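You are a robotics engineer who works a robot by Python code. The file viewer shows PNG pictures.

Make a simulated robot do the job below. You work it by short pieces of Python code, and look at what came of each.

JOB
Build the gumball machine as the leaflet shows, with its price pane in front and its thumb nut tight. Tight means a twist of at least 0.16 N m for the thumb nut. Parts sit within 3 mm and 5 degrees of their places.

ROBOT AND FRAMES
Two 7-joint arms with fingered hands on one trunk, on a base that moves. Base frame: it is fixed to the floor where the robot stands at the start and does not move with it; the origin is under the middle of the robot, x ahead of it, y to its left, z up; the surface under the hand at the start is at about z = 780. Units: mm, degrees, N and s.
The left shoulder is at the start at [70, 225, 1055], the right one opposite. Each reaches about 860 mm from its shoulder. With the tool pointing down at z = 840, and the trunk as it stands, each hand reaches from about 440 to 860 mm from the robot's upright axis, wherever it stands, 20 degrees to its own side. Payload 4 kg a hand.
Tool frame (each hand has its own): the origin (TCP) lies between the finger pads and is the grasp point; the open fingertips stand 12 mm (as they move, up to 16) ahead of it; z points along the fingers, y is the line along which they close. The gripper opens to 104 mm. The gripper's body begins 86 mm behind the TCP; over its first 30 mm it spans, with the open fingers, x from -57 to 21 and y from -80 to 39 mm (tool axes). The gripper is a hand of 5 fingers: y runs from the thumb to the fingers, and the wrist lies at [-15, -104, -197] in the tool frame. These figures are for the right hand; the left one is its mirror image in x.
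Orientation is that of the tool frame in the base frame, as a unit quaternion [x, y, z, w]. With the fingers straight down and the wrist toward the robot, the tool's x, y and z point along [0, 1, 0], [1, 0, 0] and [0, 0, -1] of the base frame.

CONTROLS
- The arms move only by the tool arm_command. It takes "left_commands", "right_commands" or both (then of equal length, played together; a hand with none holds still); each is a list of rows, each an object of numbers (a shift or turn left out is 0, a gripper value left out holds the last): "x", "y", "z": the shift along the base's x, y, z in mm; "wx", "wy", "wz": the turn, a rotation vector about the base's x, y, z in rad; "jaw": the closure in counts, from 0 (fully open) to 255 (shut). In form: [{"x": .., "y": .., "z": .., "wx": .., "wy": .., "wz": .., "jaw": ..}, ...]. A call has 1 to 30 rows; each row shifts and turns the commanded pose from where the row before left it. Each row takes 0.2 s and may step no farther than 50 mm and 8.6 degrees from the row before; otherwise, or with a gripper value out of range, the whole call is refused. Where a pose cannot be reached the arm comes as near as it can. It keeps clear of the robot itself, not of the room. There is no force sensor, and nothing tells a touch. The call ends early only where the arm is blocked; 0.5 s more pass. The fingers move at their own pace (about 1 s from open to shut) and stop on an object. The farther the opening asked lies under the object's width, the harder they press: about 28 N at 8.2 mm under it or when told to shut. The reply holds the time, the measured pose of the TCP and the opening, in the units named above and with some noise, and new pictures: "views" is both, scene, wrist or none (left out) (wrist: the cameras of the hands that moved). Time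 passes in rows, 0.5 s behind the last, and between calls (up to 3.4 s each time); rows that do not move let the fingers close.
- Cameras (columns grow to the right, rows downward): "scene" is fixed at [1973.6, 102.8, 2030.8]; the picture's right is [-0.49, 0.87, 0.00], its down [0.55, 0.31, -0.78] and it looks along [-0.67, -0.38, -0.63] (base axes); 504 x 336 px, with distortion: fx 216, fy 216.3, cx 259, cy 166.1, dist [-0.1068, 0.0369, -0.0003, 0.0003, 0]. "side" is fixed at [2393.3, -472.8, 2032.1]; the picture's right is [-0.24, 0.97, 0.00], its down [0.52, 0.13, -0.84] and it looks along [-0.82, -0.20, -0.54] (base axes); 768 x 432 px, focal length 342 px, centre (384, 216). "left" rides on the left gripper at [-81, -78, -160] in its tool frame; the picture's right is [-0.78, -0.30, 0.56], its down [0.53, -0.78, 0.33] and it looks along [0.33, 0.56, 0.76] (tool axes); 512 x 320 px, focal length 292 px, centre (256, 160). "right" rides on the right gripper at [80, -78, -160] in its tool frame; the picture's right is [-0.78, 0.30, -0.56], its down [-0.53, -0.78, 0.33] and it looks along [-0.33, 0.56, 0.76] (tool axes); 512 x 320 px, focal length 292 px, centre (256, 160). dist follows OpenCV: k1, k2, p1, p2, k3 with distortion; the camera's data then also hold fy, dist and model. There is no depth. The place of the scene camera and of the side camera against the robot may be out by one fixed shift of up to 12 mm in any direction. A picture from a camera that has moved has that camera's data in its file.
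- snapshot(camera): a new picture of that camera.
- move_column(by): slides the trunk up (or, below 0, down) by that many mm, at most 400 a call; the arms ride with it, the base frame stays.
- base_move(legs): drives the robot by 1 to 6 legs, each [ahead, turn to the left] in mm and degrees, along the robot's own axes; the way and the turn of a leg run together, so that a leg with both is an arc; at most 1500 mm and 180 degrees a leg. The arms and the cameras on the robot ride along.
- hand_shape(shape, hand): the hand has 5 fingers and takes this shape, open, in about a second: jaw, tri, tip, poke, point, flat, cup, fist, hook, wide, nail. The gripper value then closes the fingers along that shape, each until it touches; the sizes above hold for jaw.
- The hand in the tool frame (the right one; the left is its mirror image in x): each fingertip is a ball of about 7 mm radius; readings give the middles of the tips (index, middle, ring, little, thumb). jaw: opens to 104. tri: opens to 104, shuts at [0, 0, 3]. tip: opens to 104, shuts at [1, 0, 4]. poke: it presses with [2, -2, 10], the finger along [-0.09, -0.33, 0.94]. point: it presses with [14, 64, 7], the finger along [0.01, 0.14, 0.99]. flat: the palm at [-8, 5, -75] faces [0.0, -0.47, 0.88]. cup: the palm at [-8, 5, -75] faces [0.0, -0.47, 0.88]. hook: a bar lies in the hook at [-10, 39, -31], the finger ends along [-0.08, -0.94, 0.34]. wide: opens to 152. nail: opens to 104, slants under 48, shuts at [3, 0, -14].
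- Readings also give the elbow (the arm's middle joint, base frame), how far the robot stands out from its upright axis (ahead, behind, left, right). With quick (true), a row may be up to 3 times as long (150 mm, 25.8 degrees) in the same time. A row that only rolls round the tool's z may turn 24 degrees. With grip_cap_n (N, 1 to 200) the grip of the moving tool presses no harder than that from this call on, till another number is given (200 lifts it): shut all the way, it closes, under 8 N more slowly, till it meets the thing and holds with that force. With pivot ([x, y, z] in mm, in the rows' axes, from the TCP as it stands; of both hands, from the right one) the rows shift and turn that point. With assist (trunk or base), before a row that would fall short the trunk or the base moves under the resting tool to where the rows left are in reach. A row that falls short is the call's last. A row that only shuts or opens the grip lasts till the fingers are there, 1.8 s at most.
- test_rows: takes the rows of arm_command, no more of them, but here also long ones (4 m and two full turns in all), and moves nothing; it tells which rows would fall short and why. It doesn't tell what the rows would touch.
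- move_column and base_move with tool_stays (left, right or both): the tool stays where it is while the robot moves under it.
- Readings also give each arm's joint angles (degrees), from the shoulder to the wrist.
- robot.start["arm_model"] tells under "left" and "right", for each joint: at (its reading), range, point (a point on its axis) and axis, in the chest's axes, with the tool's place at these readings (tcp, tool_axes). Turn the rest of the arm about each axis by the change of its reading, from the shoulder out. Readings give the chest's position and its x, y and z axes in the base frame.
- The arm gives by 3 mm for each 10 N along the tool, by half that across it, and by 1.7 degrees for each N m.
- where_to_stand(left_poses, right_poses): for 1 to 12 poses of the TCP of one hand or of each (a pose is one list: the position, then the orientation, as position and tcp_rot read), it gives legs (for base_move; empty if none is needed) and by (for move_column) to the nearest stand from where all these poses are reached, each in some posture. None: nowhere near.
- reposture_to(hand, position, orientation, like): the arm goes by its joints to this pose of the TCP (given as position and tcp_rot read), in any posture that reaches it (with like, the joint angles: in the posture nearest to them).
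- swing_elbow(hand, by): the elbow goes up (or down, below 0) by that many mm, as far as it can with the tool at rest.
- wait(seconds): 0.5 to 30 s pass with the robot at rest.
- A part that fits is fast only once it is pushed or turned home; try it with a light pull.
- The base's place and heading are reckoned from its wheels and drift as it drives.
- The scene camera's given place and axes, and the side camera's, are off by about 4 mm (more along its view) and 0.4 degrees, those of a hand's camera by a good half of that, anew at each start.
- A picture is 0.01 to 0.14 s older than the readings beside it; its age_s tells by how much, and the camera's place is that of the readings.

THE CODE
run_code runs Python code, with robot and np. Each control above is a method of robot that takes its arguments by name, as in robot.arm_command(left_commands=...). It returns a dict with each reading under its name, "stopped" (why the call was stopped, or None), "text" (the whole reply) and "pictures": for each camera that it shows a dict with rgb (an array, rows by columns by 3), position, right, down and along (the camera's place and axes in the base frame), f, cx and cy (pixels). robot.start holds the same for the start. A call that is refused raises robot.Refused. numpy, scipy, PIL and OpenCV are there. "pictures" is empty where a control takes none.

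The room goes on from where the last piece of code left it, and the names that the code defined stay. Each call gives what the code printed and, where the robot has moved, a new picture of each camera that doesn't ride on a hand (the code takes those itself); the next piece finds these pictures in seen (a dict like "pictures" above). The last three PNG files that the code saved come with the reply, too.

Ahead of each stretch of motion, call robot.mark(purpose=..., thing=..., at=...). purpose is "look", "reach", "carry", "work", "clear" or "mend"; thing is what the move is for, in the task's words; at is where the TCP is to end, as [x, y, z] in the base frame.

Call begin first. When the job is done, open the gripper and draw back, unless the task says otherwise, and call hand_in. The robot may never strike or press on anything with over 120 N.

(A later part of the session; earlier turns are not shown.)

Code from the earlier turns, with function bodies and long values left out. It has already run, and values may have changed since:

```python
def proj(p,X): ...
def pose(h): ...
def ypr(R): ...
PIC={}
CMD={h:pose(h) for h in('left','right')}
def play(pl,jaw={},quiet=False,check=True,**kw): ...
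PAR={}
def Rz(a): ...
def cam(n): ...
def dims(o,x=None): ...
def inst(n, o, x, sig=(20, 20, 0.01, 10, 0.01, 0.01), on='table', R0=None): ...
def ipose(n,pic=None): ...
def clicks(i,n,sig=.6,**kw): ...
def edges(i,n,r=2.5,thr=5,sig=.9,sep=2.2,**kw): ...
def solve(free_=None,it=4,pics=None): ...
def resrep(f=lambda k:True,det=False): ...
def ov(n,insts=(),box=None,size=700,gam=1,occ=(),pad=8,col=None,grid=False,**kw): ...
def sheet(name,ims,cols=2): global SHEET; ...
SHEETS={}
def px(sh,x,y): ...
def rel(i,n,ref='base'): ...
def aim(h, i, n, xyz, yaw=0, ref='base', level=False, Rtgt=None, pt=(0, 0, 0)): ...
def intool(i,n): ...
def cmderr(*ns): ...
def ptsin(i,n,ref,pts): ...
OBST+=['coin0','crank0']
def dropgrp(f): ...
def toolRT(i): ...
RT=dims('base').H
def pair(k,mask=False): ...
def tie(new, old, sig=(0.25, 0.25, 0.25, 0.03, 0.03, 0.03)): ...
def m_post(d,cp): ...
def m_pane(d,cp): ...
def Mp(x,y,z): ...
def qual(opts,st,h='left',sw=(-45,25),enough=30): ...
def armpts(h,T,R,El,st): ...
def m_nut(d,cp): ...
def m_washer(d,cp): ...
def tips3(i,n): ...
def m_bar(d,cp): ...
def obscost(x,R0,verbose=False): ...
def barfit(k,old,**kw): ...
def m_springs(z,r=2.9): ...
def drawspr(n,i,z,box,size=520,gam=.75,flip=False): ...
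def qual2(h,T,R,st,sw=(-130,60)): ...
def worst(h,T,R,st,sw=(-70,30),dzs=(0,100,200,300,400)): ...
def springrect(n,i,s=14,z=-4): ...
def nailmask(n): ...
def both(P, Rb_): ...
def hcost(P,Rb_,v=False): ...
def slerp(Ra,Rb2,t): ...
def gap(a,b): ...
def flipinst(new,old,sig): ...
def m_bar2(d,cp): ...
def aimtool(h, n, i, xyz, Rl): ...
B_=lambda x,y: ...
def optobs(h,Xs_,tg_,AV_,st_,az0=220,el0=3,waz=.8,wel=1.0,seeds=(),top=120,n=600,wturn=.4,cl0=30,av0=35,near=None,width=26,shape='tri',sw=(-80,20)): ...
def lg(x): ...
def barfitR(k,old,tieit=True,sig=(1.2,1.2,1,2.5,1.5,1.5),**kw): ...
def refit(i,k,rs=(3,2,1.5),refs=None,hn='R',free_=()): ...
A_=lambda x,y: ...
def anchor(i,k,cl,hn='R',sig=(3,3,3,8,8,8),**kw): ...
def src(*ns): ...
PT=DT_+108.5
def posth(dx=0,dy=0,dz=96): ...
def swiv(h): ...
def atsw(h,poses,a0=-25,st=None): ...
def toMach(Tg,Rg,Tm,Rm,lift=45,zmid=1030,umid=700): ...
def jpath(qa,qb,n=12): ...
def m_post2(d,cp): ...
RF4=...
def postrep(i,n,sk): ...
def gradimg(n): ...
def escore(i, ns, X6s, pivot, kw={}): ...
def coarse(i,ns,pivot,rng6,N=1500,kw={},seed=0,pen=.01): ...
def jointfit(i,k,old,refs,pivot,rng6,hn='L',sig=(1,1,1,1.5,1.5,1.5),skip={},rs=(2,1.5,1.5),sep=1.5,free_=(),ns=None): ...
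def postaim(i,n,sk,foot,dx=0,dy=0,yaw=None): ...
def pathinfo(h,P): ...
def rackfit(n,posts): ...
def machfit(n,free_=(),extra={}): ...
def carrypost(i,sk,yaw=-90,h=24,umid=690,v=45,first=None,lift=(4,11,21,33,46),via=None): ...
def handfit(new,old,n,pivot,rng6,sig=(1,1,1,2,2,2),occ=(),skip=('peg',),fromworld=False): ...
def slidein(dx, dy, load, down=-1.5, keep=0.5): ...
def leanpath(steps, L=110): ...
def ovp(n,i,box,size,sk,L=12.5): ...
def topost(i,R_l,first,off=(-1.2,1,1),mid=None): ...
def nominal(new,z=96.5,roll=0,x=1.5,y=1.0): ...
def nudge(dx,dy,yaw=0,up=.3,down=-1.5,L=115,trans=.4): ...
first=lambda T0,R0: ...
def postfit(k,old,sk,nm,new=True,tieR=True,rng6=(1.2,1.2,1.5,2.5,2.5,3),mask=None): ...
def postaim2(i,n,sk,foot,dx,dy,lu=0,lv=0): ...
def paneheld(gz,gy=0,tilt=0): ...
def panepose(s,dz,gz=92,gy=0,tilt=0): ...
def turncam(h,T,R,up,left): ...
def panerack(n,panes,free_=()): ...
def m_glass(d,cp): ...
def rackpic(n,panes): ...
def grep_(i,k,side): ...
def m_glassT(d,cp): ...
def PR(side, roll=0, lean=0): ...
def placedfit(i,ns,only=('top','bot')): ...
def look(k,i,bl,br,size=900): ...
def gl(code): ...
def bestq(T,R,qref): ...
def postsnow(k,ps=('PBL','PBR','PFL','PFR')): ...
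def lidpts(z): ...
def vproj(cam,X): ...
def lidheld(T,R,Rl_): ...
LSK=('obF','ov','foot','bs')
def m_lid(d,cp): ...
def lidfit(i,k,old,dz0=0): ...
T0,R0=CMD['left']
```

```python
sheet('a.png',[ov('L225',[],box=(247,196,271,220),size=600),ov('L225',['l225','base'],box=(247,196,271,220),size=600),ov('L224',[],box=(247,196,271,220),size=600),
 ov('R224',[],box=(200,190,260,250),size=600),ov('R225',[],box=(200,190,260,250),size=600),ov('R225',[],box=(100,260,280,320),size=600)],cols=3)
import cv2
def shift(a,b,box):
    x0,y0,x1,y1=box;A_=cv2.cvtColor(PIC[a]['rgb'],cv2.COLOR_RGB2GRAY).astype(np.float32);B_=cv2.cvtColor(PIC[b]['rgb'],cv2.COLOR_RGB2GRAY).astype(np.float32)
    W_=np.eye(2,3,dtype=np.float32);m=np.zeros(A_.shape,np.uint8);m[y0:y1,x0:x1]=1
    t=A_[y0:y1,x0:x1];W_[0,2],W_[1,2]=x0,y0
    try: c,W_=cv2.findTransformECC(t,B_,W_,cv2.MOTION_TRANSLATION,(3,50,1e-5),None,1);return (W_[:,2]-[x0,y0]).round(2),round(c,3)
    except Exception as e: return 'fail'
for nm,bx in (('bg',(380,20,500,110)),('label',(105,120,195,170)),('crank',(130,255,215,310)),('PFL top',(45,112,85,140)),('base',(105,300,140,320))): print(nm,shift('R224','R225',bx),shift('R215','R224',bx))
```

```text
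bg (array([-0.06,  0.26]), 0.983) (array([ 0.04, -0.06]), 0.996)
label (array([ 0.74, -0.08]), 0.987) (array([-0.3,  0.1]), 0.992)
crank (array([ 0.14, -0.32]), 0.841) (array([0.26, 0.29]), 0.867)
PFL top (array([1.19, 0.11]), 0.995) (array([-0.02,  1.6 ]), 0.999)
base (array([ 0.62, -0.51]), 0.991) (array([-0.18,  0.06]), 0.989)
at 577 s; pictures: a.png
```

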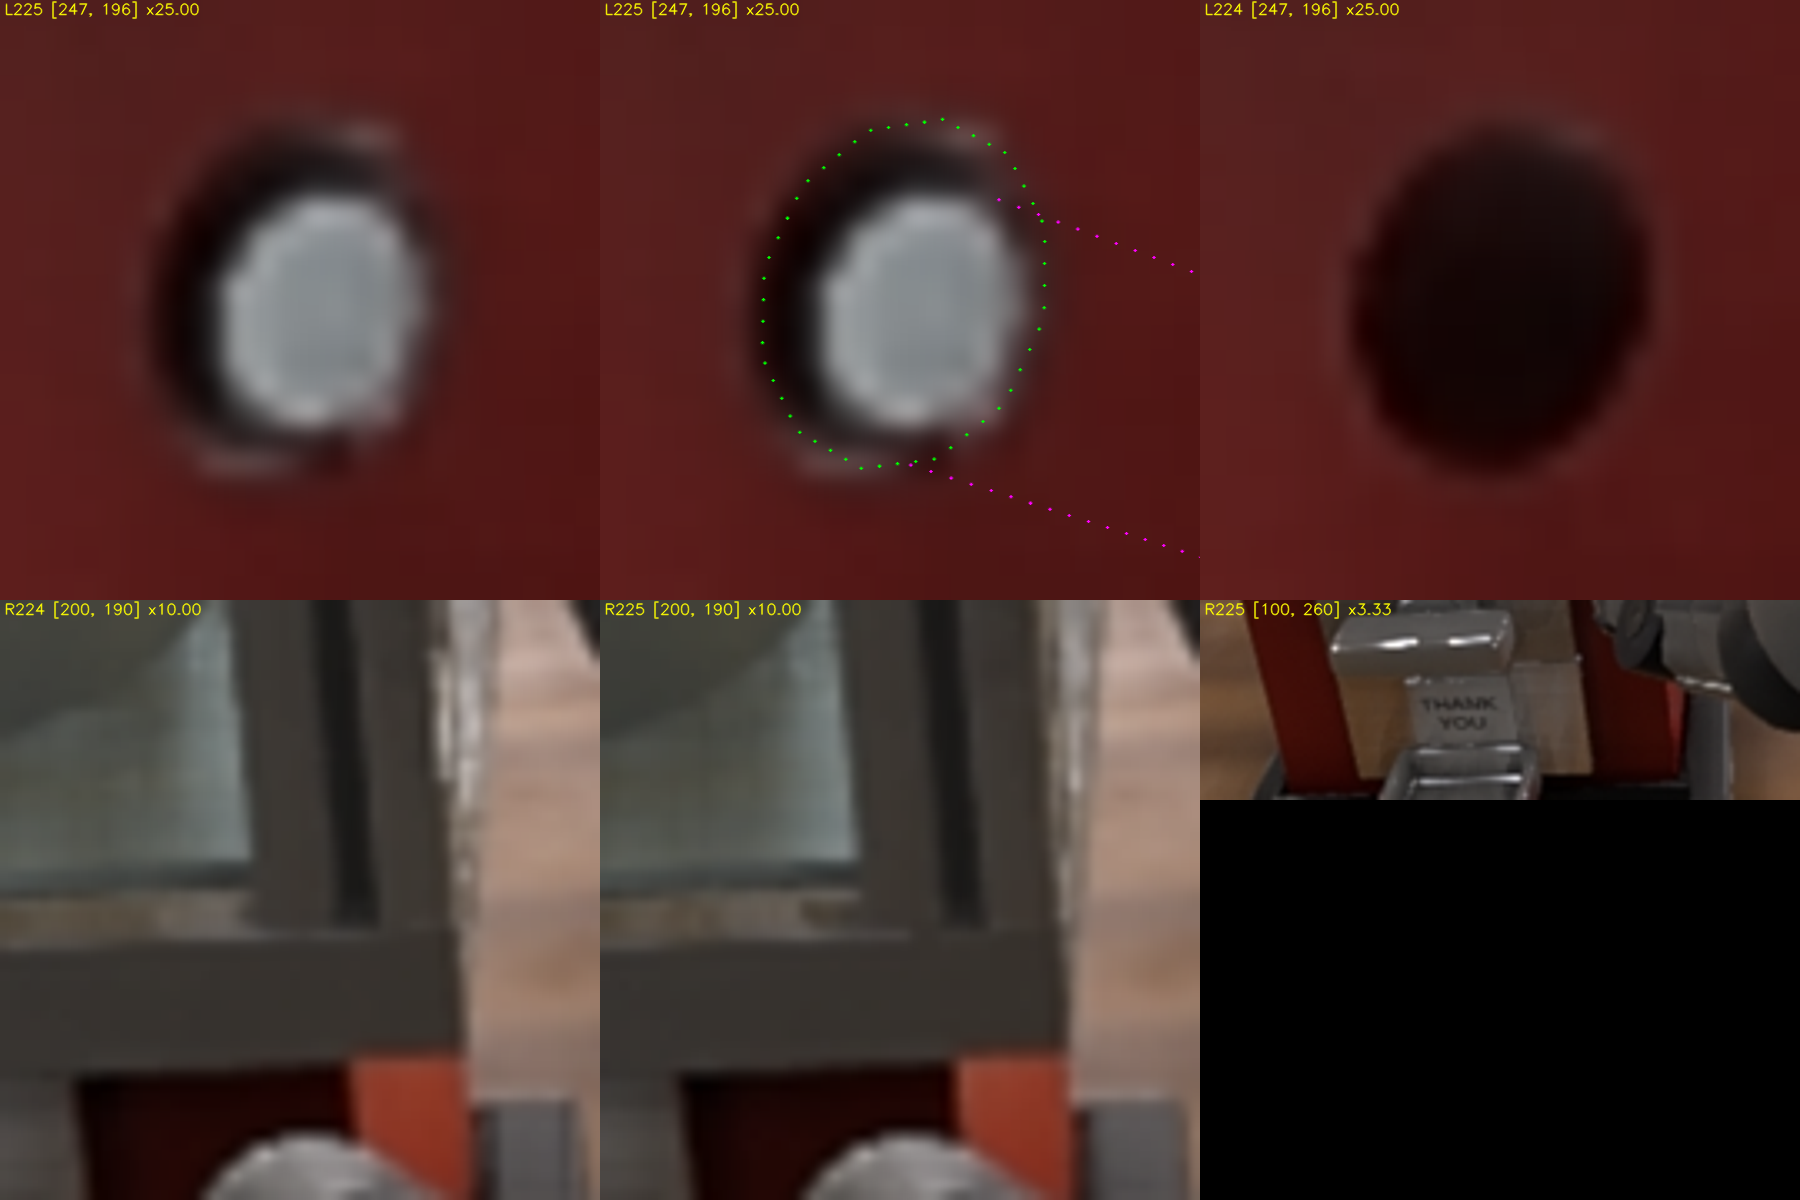

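```python
T0,R0=CMD['left'];sh=np.array([-0.7,0.9,0])
play({'left':[(T0+[0,0,4]+sh*.5,R0),(T0+[0,0,4]+sh,R0),(T0+[0,0,1]+sh,R0),(T0+[0,0,-2]+sh,R0)]})
pair(226);tie('R226','R225',(1,1,.3,.08,.08,.08));lidfit('l226',226,'l225')
for nm,bx in (('bg',(380,20,500,110)),('label',(105,120,195,170)),('base',(105,300,140,320))): print(nm,shift('R224','R226',bx))
sheet('a.png',[ov('R226',['l226','base'],box=(0,0,270,200),size=900),ov('L226',['l226'],box=(240,190,276,226),size=600)],cols=2)
```

```text
EXTRA {"left joints allow a turn about the tool's z of": [50.0, -120.0]}
left at [ 447.4 -218.5 1066.5] ypr [-54.7   0.1   1.1] err [0.4 0.1 1.6] [-0.2  0.  -0.1] w 27.6 q [83, 18, -110, 95, 40, -64, 90] elb [ 557  112 1379] {'cam': 160, 'wrist': 55, 'fore': 149, 'leaf': 230} n 4 t 578.4
('l226', 'L226', 'e') {'otF': (0.02, 151), 'otB': (0.34, 17), 'otR': (0.02, 125), 'otL': (0.1, 47), 'boss': (0.08, 32), 'hole': (-0.04, 23)}
('l226', 'R226', 'e') {'otF': (0.08, 122), 'otB': (-0.12, 50), 'otR': (-0.49, 4), 'otL': (-0.08, 43), 'obF': (-0.12, 135), 'obR': (-0.41, 7), 'ovFR': (0.13, 8), 'ovFL': (-0.99, 8), 'ovBR': (-0.57, 4)}

L226 seen-cmd [ 2.22 -0.6   1.54] [-0.1   0.11 -0.1 ] reads [0.4 0.1 1.6] [1.6 0.3 2.4]
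rel [ -0.6    0.79 272.58] [-0.14 -0.68 -0.29] TCP in part [ 0.45 -1.09 13.68] [-52.37  -0.61   0.76]
hole at underside (z over rod top) [ -0.54   0.77 -25.33] skirt corners over post tops [14.  13.2 15.1 15.9]
bg (array([-0.17, -0.14]), 0.99)
label (array([-0.72, -0.27]), 0.983)
base (array([-0.44, -0.27]), 0.987)
at 578 s; pictures: scene, side, a.png
```

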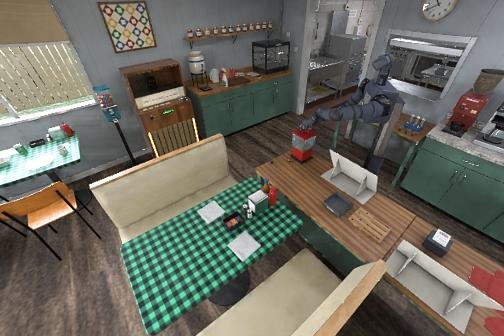

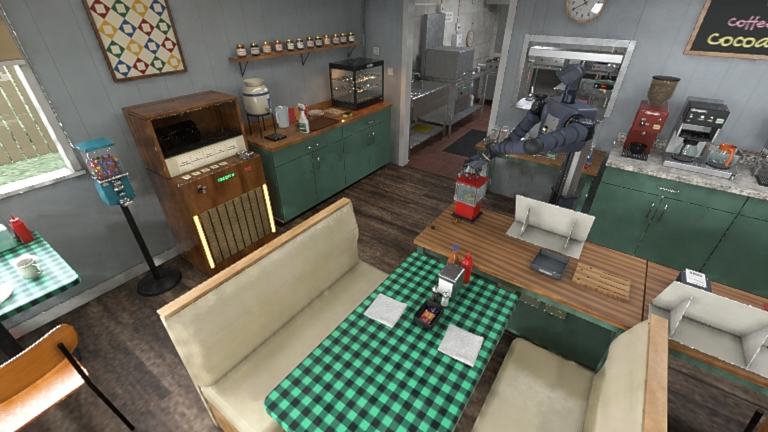

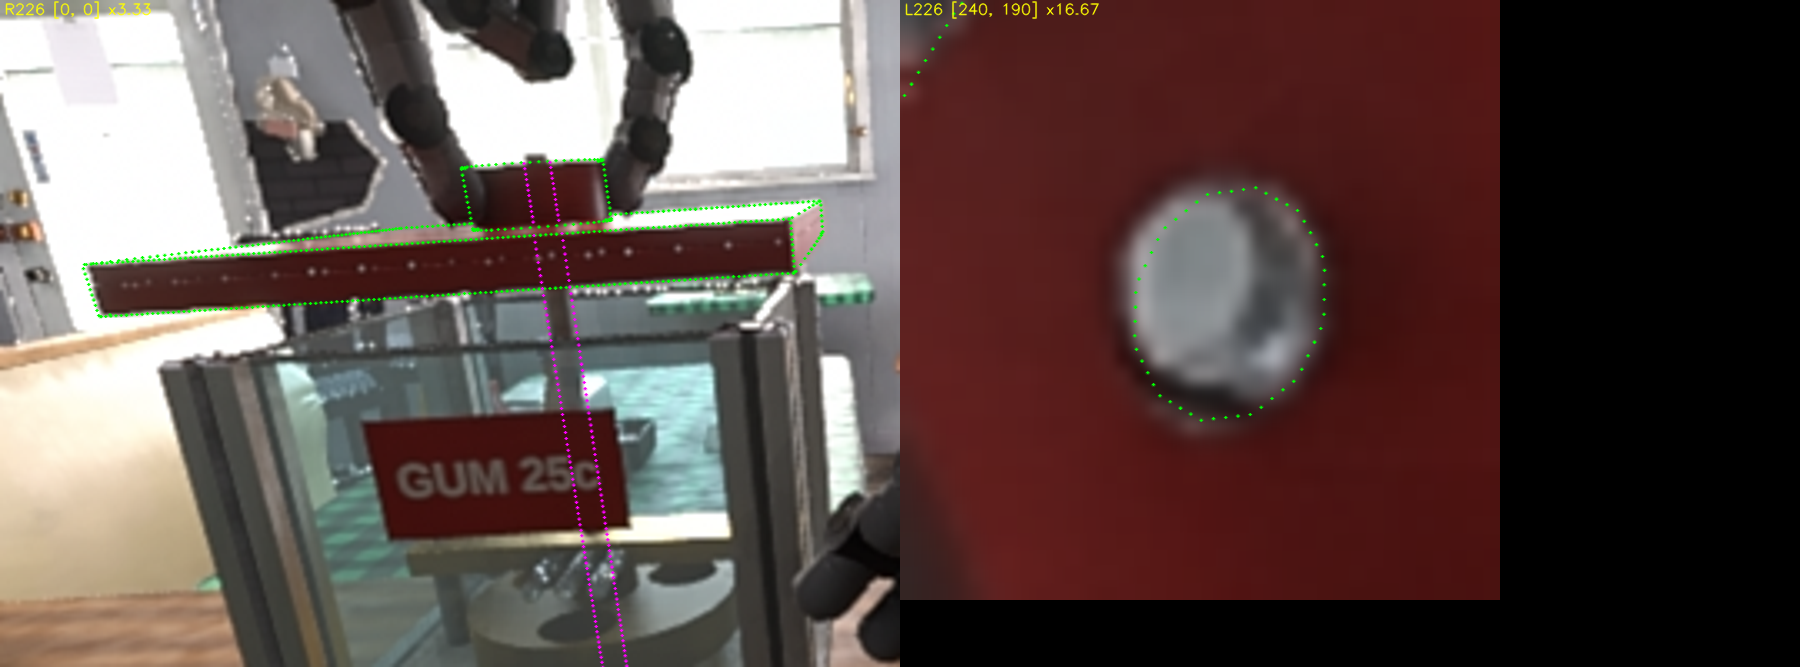

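```python
T0,R0=CMD['left'];sh=np.array([0.3,-0.45,0])
play({'left':[(T0+[0,0,-1]+sh,R0),(T0+[0,0,-4]+sh,R0)]})
e=pose('left')[0]-CMD['left'][0]
if e[2]<2.4: play({'left':[(T0+[0,0,-8]+sh,R0),(T0+[0,0,-11]+sh,R0)]})
pair(227);tie('R227','R226',(1,1,.3,.08,.08,.08));lidfit('l227',227,'l226')
for nm,bx in (('bg',(380,20,500,110)),('label',(105,120,195,170)),('base',(105,300,140,320))): print(nm,shift('R224','R227',bx))
sheet('a.png',[ov('R227',['l227','base'],box=(0,0,270,200),size=900),ov('R227',[],box=(0,0,270,200),size=900)],cols=2)
```

```text
EXTRA {"left joints allow a turn about the tool's z of": [50.0, -120.0]}
left at [ 448.5 -218.3 1064.8] ypr [-54.8   0.1   1.1] err [1.2 0.8 3.9] [-0.2  0.  -0.2] w 27.6 q [82, 18, -110, 95, 40, -64, 90] elb [ 558  111 1380] {'cam': 158, 'wrist': 53, 'fore': 147, 'leaf': 229} n 2 t 579.2
('l227', 'L227', 'e') {'otF': (0.01, 150), 'otB': (0.2, 17), 'otR': (0.02, 125), 'otL': (0.05, 47), 'boss': (-0.1, 28), 'hole': (0.04, 22)}
('l227', 'R227', 'e') {'otF': (-0.06, 124), 'otB': (-0.21, 50), 'otR': (-0.5, 4), 'otL': (-0.07, 42), 'obF': (0.09, 130), 'obR': (-0.16, 7), 'ovFR': (0.11, 8), 'ovFL': (-0.97, 8), 'ovBR': (-0.54, 4)}

L227 seen-cmd [ 1.99 -0.22  3.11] [-0.13  0.08 -0.12] reads [1.2 0.8 3.9] [0.9 1.8 3. ]
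rel [ -0.6    0.74 270.41] [-0.25 -0.47 -0.33] TCP in part [ 0.48 -1.11 13.42] [-52.28  -0.47   0.96]
hole at underside (z over rod top) [ -0.56   0.71 -27.5 ] skirt corners over post tops [12.2 11.2 12.6 13.5]
bg (array([-0.12,  0.18]), 0.987)
label (array([ 0.26, -0.04]), 0.989)
base (array([ 0.27, -0.38]), 0.992)
at 579 s; pictures: scene, side, a.png
```

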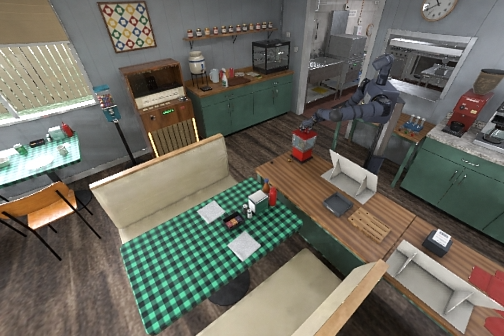

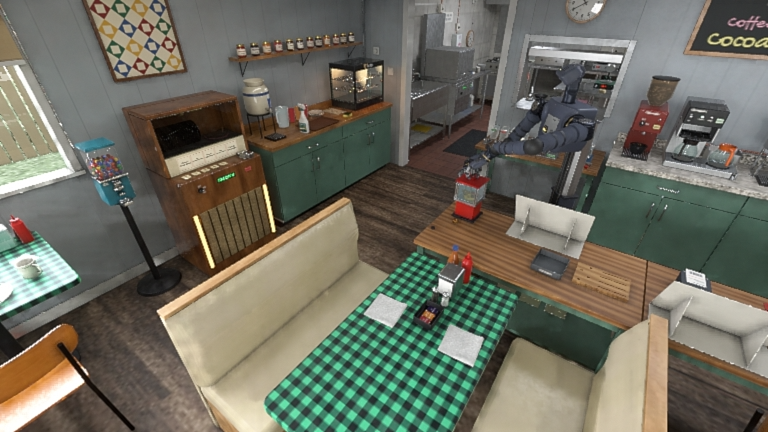

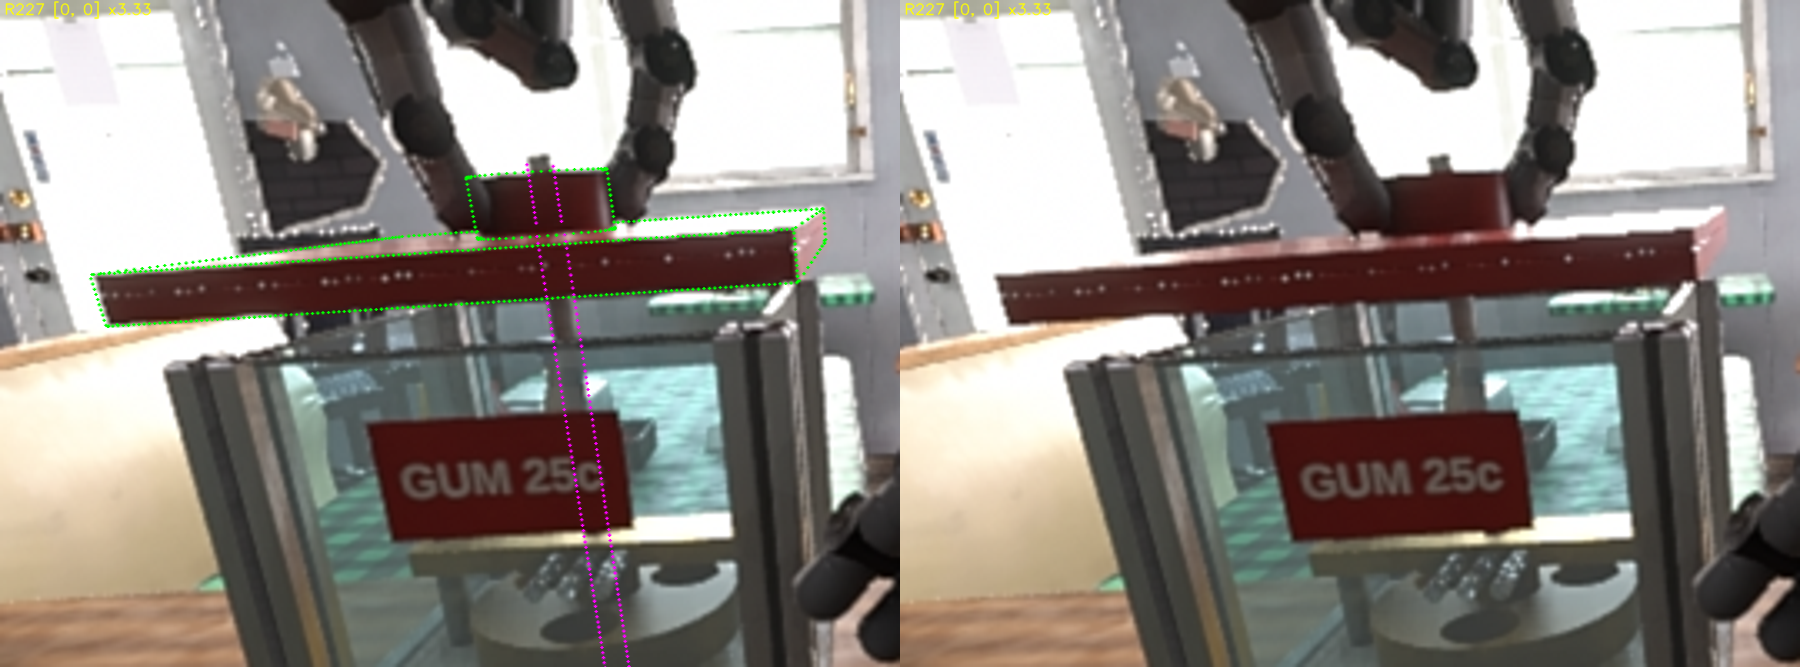

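```python
sheet('a.png',[ov('L227',[],box=(240,190,276,226),size=600),ov('L227',['l227','base'],box=(240,190,276,226),size=600),ov('R227',[],box=(135,35,195,80),size=600),ov('L226',[],box=(240,190,276,226),size=600),ov('L226',['l226','base'],box=(240,190,276,226),size=600),ov('R227',['l227','base'],box=(135,35,195,80),size=600)],cols=3)
for k in (225,226,227):
    n='L%d'%k;Tl,Rl_=ipose('l%d'%k,n);Tb_,Rb_=ipose('base',n)
    print(k,'hole',proj(cam(n),np.array([Tl+Rl_@[0,0,16.5]])).round(2),'rod top',proj(cam(n),np.array([Tb_+Rb_@[0,0,RT],Tb_+Rb_@[1,0,RT],Tb_+Rb_@[0,1,RT],Tb_+Rb_@[0,0,RT+1]])).round(2).tolist())
```

```text
225 hole [[258.94 207.33]] rod top [[257.56, 207.7], [256.36, 207.48], [257.2, 209.21], [256.68, 207.4]]
226 hole [[259.56 207.82]] rod top [[255.29, 205.06], [254.09, 204.84], [254.92, 206.57], [254.39, 204.75]]
227 hole [[259.34 207.78]] rod top [[253.16, 204.39], [251.95, 204.17], [252.79, 205.92], [252.24, 204.07]]
at 579 s; pictures: a.png
```

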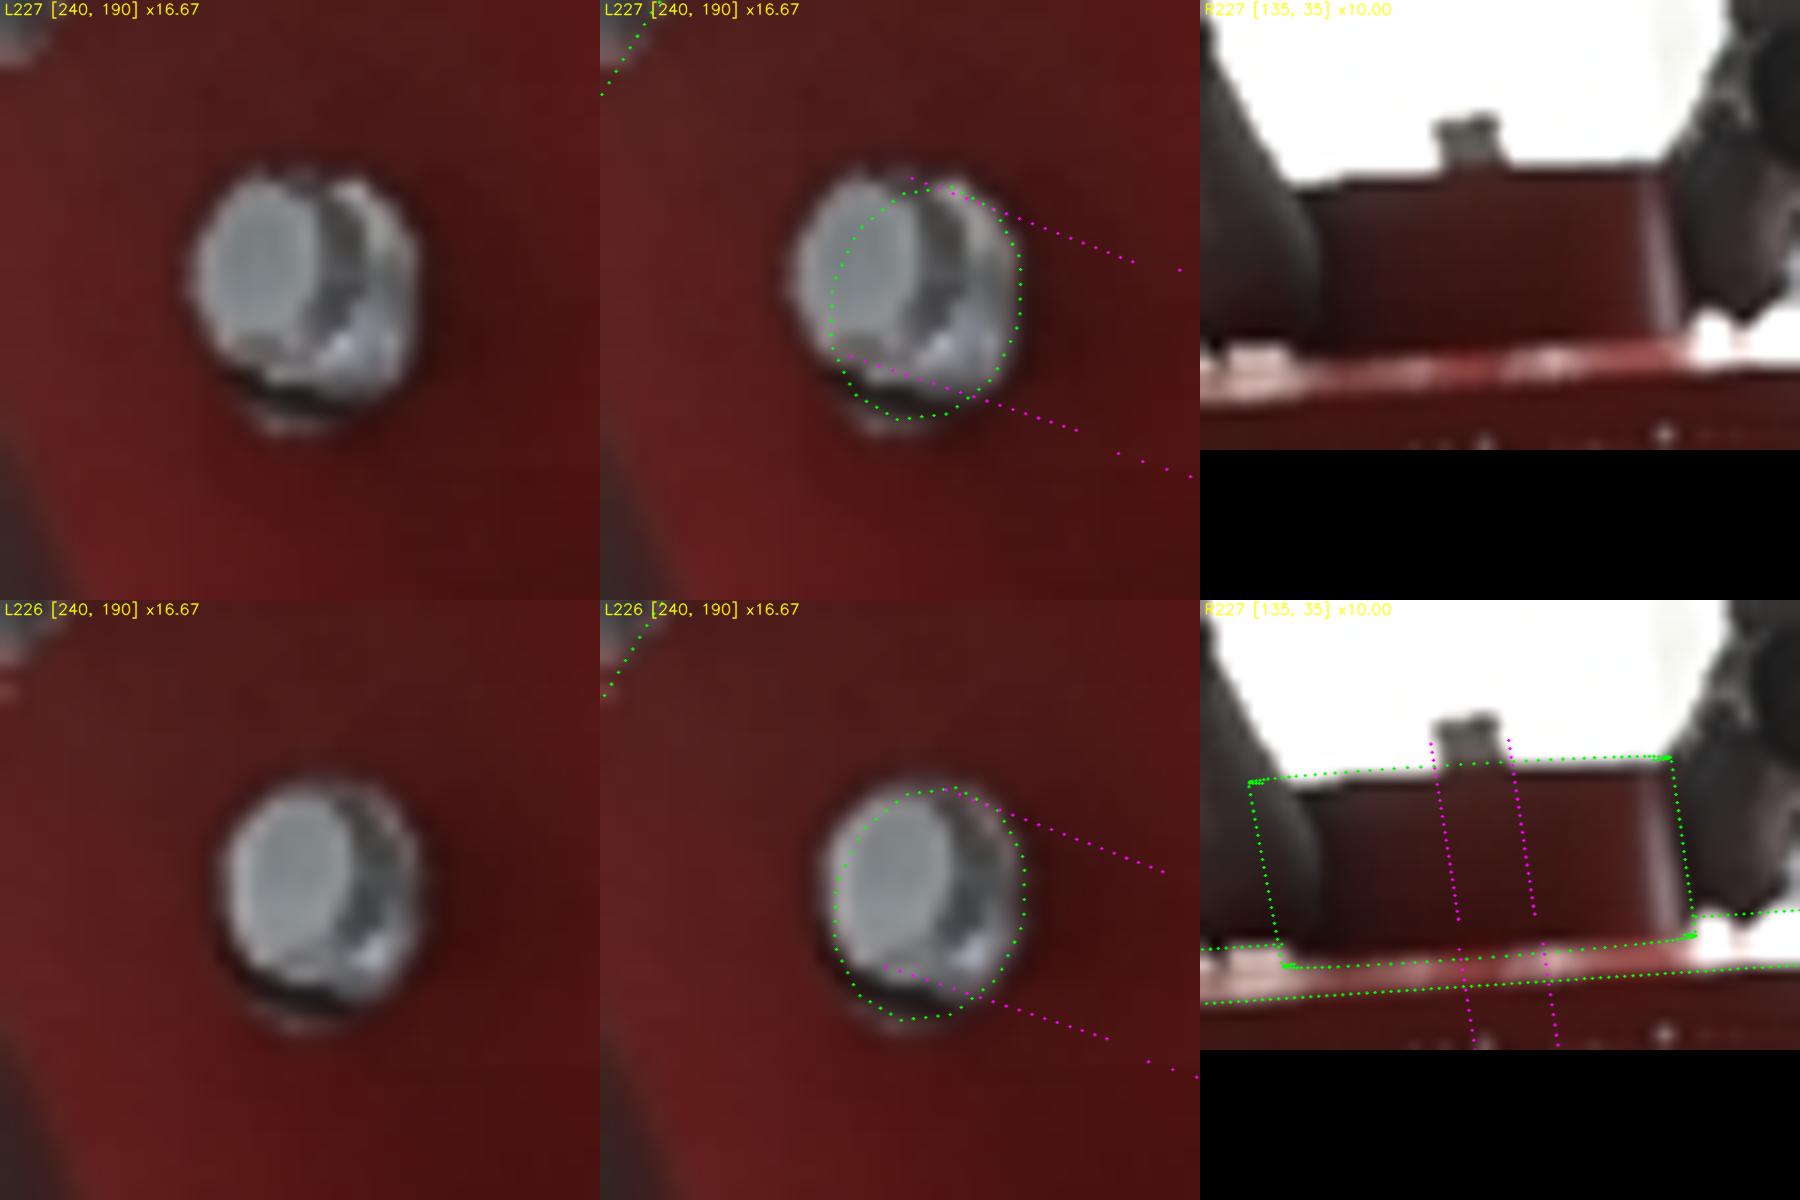

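```python
T0,R0=CMD['left'];sh=np.array([-0.5,-0.5,0])
play({'left':[(T0+[0,0,5]+sh*.5,R0),(T0+[0,0,5]+sh,R0),(T0+[0,0,2]+sh,R0),(T0+[0,0,-1]+sh,R0)]})
pair(228);tie('R228','R227',(1,1,.3,.08,.08,.08));lidfit('l228',228,'l227')
for nm,bx in (('bg',(380,20,500,110)),('label',(105,120,195,170)),('base',(105,300,140,320))): print(nm,shift('R224','R228',bx))
sheet('a.png',[ov('R228',['l228','base'],box=(0,0,270,200),size=900),ov('L228',['l228'],box=(236,190,272,226),size=600)],cols=2)
```

```text
EXTRA {"left joints allow a turn about the tool's z of": [50.0, -120.0]}
left at [ 448.5 -218.5 1064.8] ypr [-54.7   0.1   1.1] err [1.7 1.  4.9] [-0.2  0.  -0.1] w 27.7 q [82, 18, -110, 95, 40, -64, 90] elb [ 558  109 1377] {'cam': 158, 'wrist': 53, 'fore': 147, 'leaf': 228} n 4 t 580.2
('l228', 'L228', 'e') {'otF': (0.02, 151), 'otB': (0.35, 17), 'otR': (0.01, 125), 'otL': (0.1, 46), 'boss': (-0.01, 30), 'hole': (0.13, 20)}
('l228', 'R228', 'e') {'otF': (-0.05, 124), 'otB': (-0.28, 51), 'otR': (-0.26, 4), 'otL': (-0.07, 43), 'obF': (0.12, 133), 'obR': (-0.35, 7), 'ovFR': (0.1, 8), 'ovFL': (-0.94, 7), 'ovBR': (-0.33, 4)}

L228 seen-cmd [2.43 0.04 4.05] [-0.11  0.05 -0.05] reads [1.7 1.  4.9] [1.4 2.  3.9]
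rel [ -0.62   0.74 270.46] [-0.32 -0.52 -0.29] TCP in part [ 0.46 -1.35 13.31] [-52.13  -0.46   0.93]
hole at underside (z over rod top) [ -0.58   0.72 -27.45] skirt corners over post tops [12.1 11.3 12.7 13.5]
bg (array([-0.06,  0.18]), 0.988)
label (array([0.54, 0.15]), 0.987)
base (array([ 0.58, -0.45]), 0.991)
at 580 s; pictures: scene, side, a.png
```

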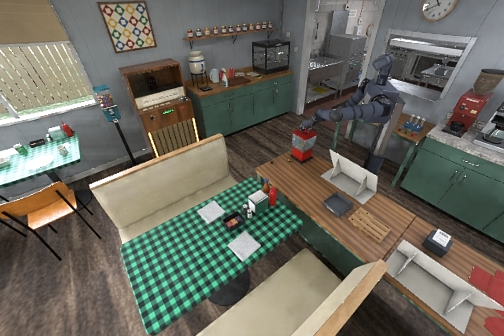

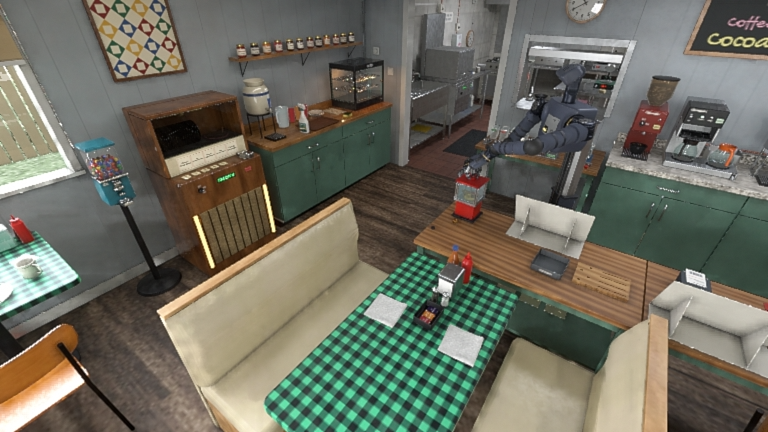

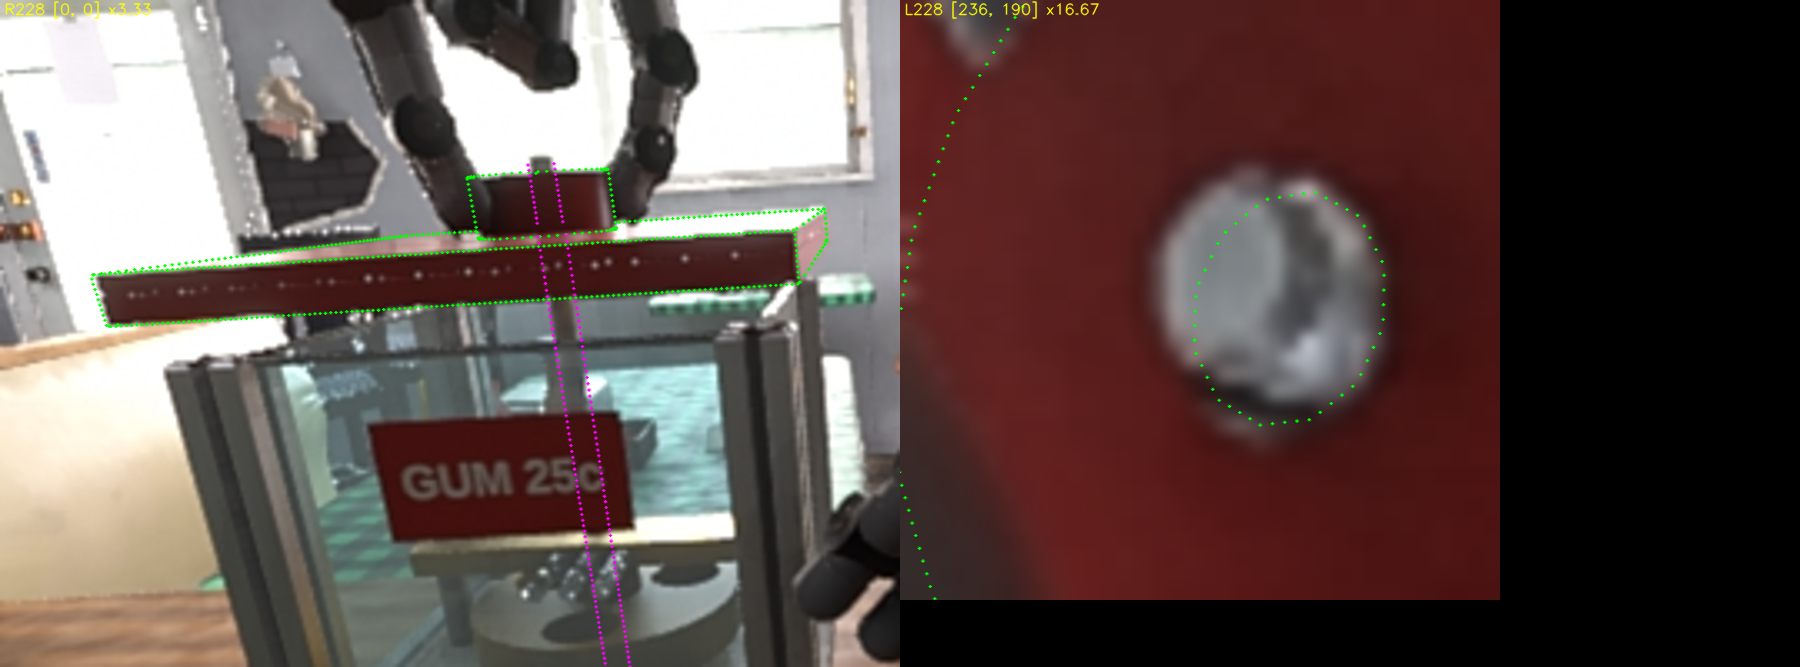

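```python
T0,R0=CMD['left']
play({'left':[(T0+[0,0,4],R0),(T0+[0,0,6.5],R0)]})
pair(229);tie('R229','R228',(1,1,.3,.08,.08,.08));lidfit('l229',229,'l228')
for nm,bx in (('bg',(380,20,500,110)),('label',(105,120,195,170)),('base',(105,300,140,320))): print(nm,shift('R224','R229',bx))
sheet('a.png',[ov('R229',['l229','base'],box=(135,35,195,80),size=600),ov('L229',['l229'],box=(240,190,276,226),size=600),ov('L229',[],box=(240,190,276,226),size=600)],cols=3)
```

```text
EXTRA {"left joints allow a turn about the tool's z of": [50.0, -120.0]}
left at [ 447.6 -217.8 1067.8] ypr [-54.7   0.    1.2] err [0.8 1.8 1.4] [-0.1  0.1 -0.1] w 27.6 q [82, 18, -110, 95, 40, -64, 90] elb [ 560  111 1381] {'cam': 161, 'wrist': 56, 'fore': 150, 'leaf': 231} n 2 t 581.1
('l229', 'L229', 'e') {'otF': (0.03, 150), 'otB': (0.15, 16), 'otR': (0.02, 125), 'otL': (0.07, 47), 'boss': (0.06, 31), 'hole': (0.15, 23)}
('l229', 'R229', 'e') {'otF': (0.11, 118), 'otB': (-0.18, 50), 'otR': (-0.62, 4), 'otL': (-0.08, 44), 'obF': (-0.15, 134), 'obR': (-0.54, 7), 'ovFR': (0.18, 8), 'ovFL': (-0.84, 8), 'ovBR': (-0.47, 4)}

L229 seen-cmd [2.12 0.05 1.18] [-0.04  0.12 -0.09] reads [0.8 1.8 1.4] [1.2 1.5 1.5]
rel [ -0.85   0.8  273.65] [-0.57 -0.66 -0.58] TCP in part [ 0.42 -1.48 13.74] [-51.92  -0.87   0.99]
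hole at underside (z over rod top) [ -0.79   0.75 -24.26] skirt corners over post tops [15.5 13.9 15.7 17.3]
bg (array([0.01, 0.09]), 0.992)
label (array([0.16, 0.19]), 0.987)
base (array([0.13, 0.05]), 0.985)
at 581 s; pictures: scene, side, a.png
```

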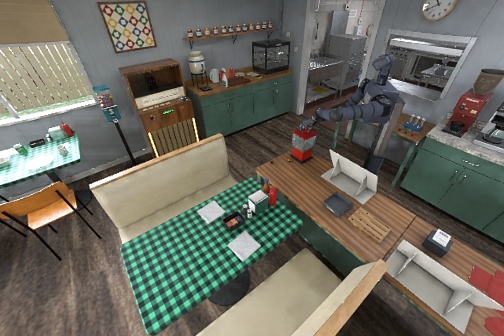

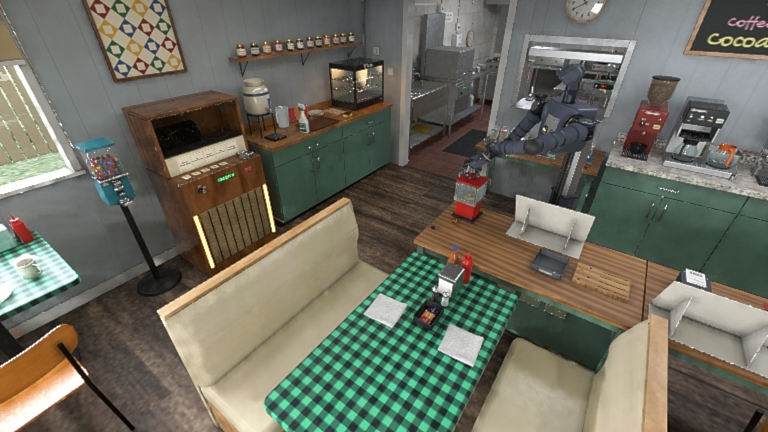

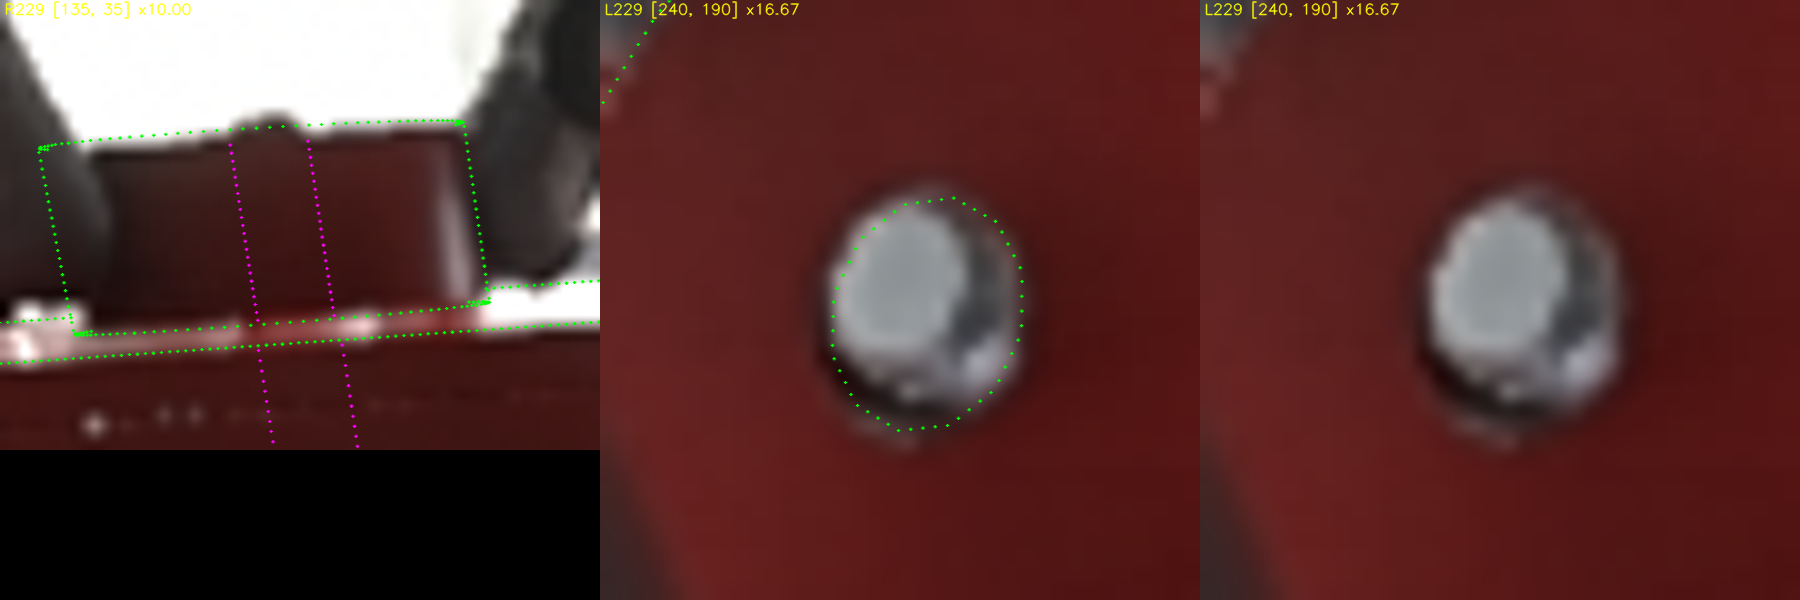

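```python
p_,_=rel('l229','L229')
A=aim('left','l229','L229',p_+[-0.2,-0.85,0],level=True,Rtgt=Rz(-0.1));print(A[0]-CMD['left'][0],ypr(A[1]))
play({'left':[A]})
pair(230);tie('R230','R229',(1,1,.3,.08,.08,.08));lidfit('l230',230,'l229')
for nm,bx in (('bg',(380,20,500,110)),('label',(105,120,195,170)),('base',(105,300,140,320))): print(nm,shift('R224','R230',bx))
sheet('a.png',[ov('R230',['l230','base'],box=(135,35,195,80),size=600),ov('L230',['l230'],box=(240,190,276,226),size=600),ov('L230',[],box=(240,190,276,226),size=600)],cols=3)
```

```text
[-0.08 -0.99  0.  ] [-54.1   -0.84   1.11]
EXTRA {"left joints allow a turn about the tool's z of": [50.0, -120.0]}
left at [ 447.2 -219.5 1068.1] ypr [-54.3  -0.5   1. ] err [0.4 1.1 1.7] [-0.4 -0.1 -0.2] w 26.9 q [82, 18, -109, 95, 41, -64, 90] elb [ 560  111 1381] {'cam': 161, 'wrist': 56, 'fore': 150, 'leaf': 233} n 1 t 582.0
('l230', 'L230', 'e') {'otF': (0.03, 148), 'otB': (0.09, 17), 'otR': (-0.01, 125), 'otL': (0.07, 50), 'boss': (0.07, 30), 'hole': (0.23, 24)}
('l230', 'R230', 'e') {'otF': (0.15, 89), 'otB': (-0.17, 40), 'otR': (-0.53, 3), 'otL': (0.27, 31), 'obF': (-0.12, 130), 'obR': (-1.0, 9), 'ovBR': (-0.57, 3)}

L230 seen-cmd [1.65 1.57 0.97] [-0.41 -0.15 -0.12] reads [0.4 1.1 1.7] [1.1 3.  2. ]
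rel [ -1.14   1.71 273.48] [-1.95 -0.1   0.19] TCP in part [ 0.05 -1.71 13.73] [-50.1   -0.34   0.79]
hole at underside (z over rod top) [ -1.13   1.73 -24.43] skirt corners over post tops [15.  15.6 15.9 15.3]
bg (array([-0.1 , -0.02]), 0.998)
label (array([-0.15, -0.12]), 0.992)
base (array([ 0.01, -0.24]), 0.992)
at 582 s; pictures: scene, side, a.png
```

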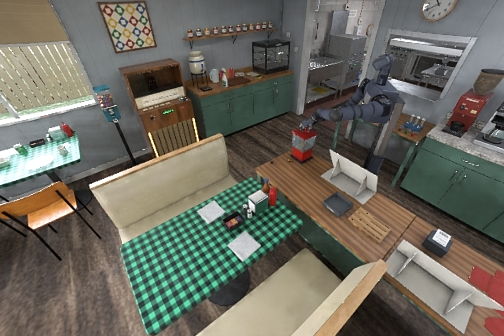

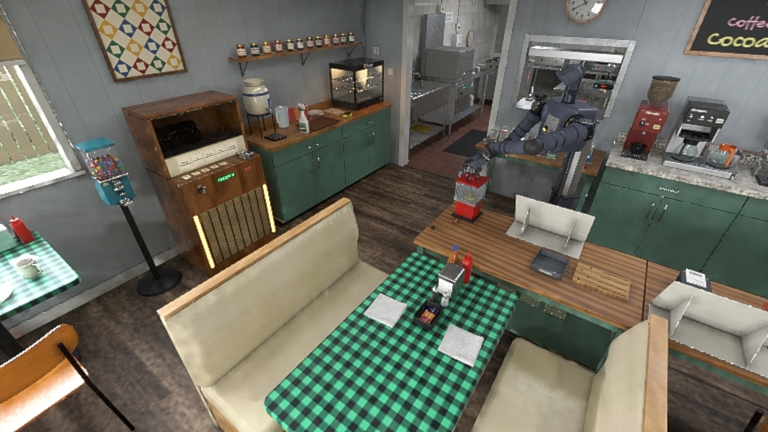

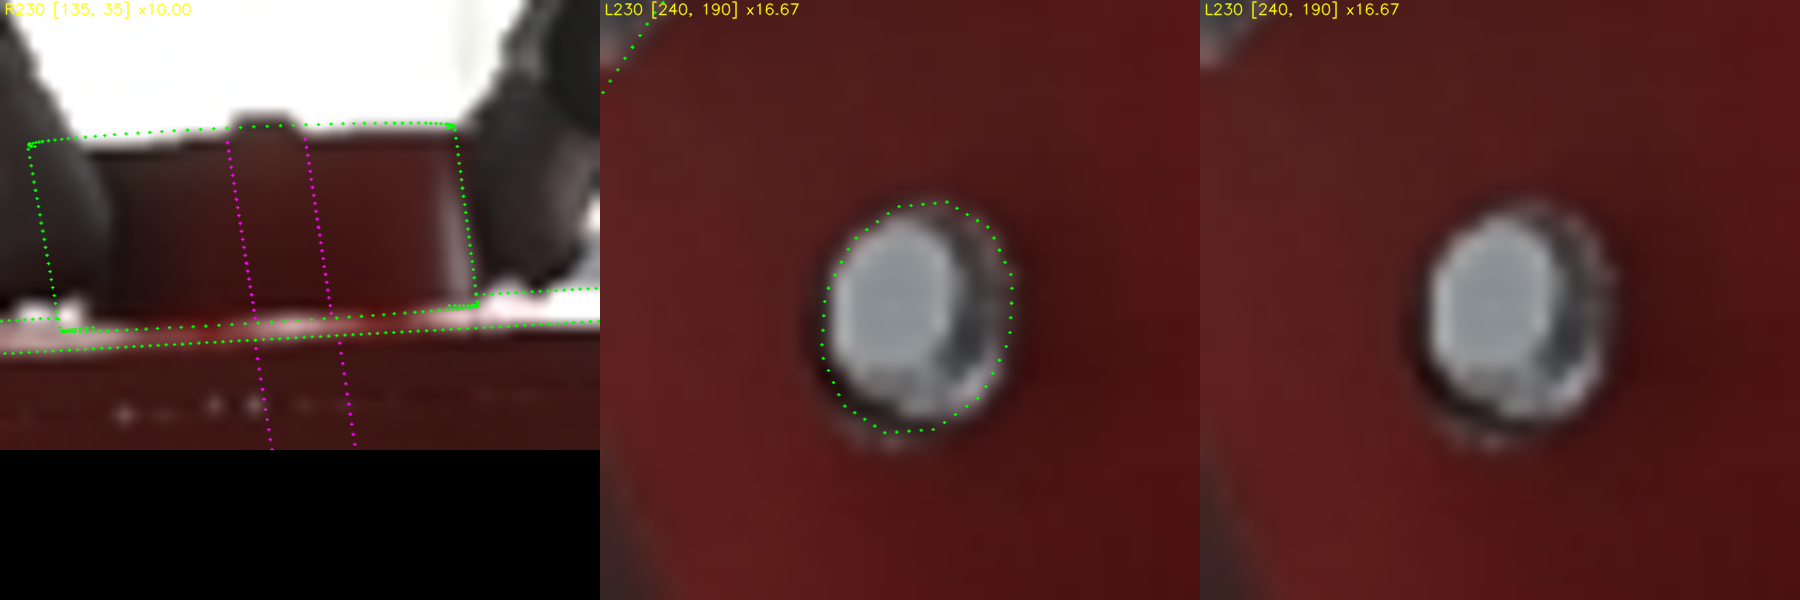

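```python
T0,R0=CMD['left'];sh=np.array([-0.3,-0.25,0]);R1=Rz(1.2)@R0
play({'left':[(T0+[0,0,-1.5]+sh,R1),(T0+[0,0,-4.5]+sh,R1),(T0+[0,0,-7]+sh,R1)]})
pair(231);tie('R231','R230',(1,1,.3,.08,.08,.08));lidfit('l231',231,'l230')
for nm,bx in (('bg',(380,20,500,110)),('label',(105,120,195,170)),('base',(105,300,140,320))): print(nm,shift('R224','R231',bx))
sheet('a.png',[ov('R231',['l231','base'],box=(0,0,270,200),size=900),ov('L231',['l231'],box=(236,190,272,226),size=600)],cols=2)
```

```text
EXTRA {"left joints allow a turn about the tool's z of": [50.0, -110.0]}
left at [ 448.1 -219.5 1064.8] ypr [-52.9  -0.5   1.1] err [1.6 1.2 5.4] [-0.2 -0.2 -0. ] w 26.4 q [82, 17, -109, 94, 41, -65, 90] elb [ 561  110 1378] {'cam': 158, 'wrist': 52, 'fore': 147, 'leaf': 230} n 3 t 582.8
('l231', 'L231', 'e') {'otF': (0.03, 147), 'otB': (0.21, 18), 'otR': (0.0, 126), 'otL': (0.07, 51), 'boss': (0.16, 29), 'hole': (0.19, 22)}
('l231', 'R231', 'e') {'otF': (-0.08, 122), 'otB': (-0.23, 51), 'otR': (-0.31, 4), 'otL': (-0.06, 43), 'obF': (0.21, 133), 'obR': (-0.28, 7), 'ovFR': (0.08, 8), 'ovFL': (-0.8, 8), 'ovBR': (-0.4, 4)}

L231 seen-cmd [2.81 0.56 4.59] [-0.1  -0.04  0.01] reads [1.6 1.2 5.4] [1.8 1.9 5.7]
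rel [ -0.44   0.59 270.44] [-0.75 -0.08  0.32] TCP in part [ 0.21 -1.78 13.39] [-49.98  -0.55   0.81]
hole at underside (z over rod top) [ -0.43   0.61 -27.47] skirt corners over post tops [11.8 12.7 13.  12.1]
bg (array([-0.14,  0.33]), 0.98)
label (array([0.73, 0.12]), 0.984)
base (array([ 0.55, -0.43]), 0.991)
at 583 s; pictures: scene, side, a.png
```

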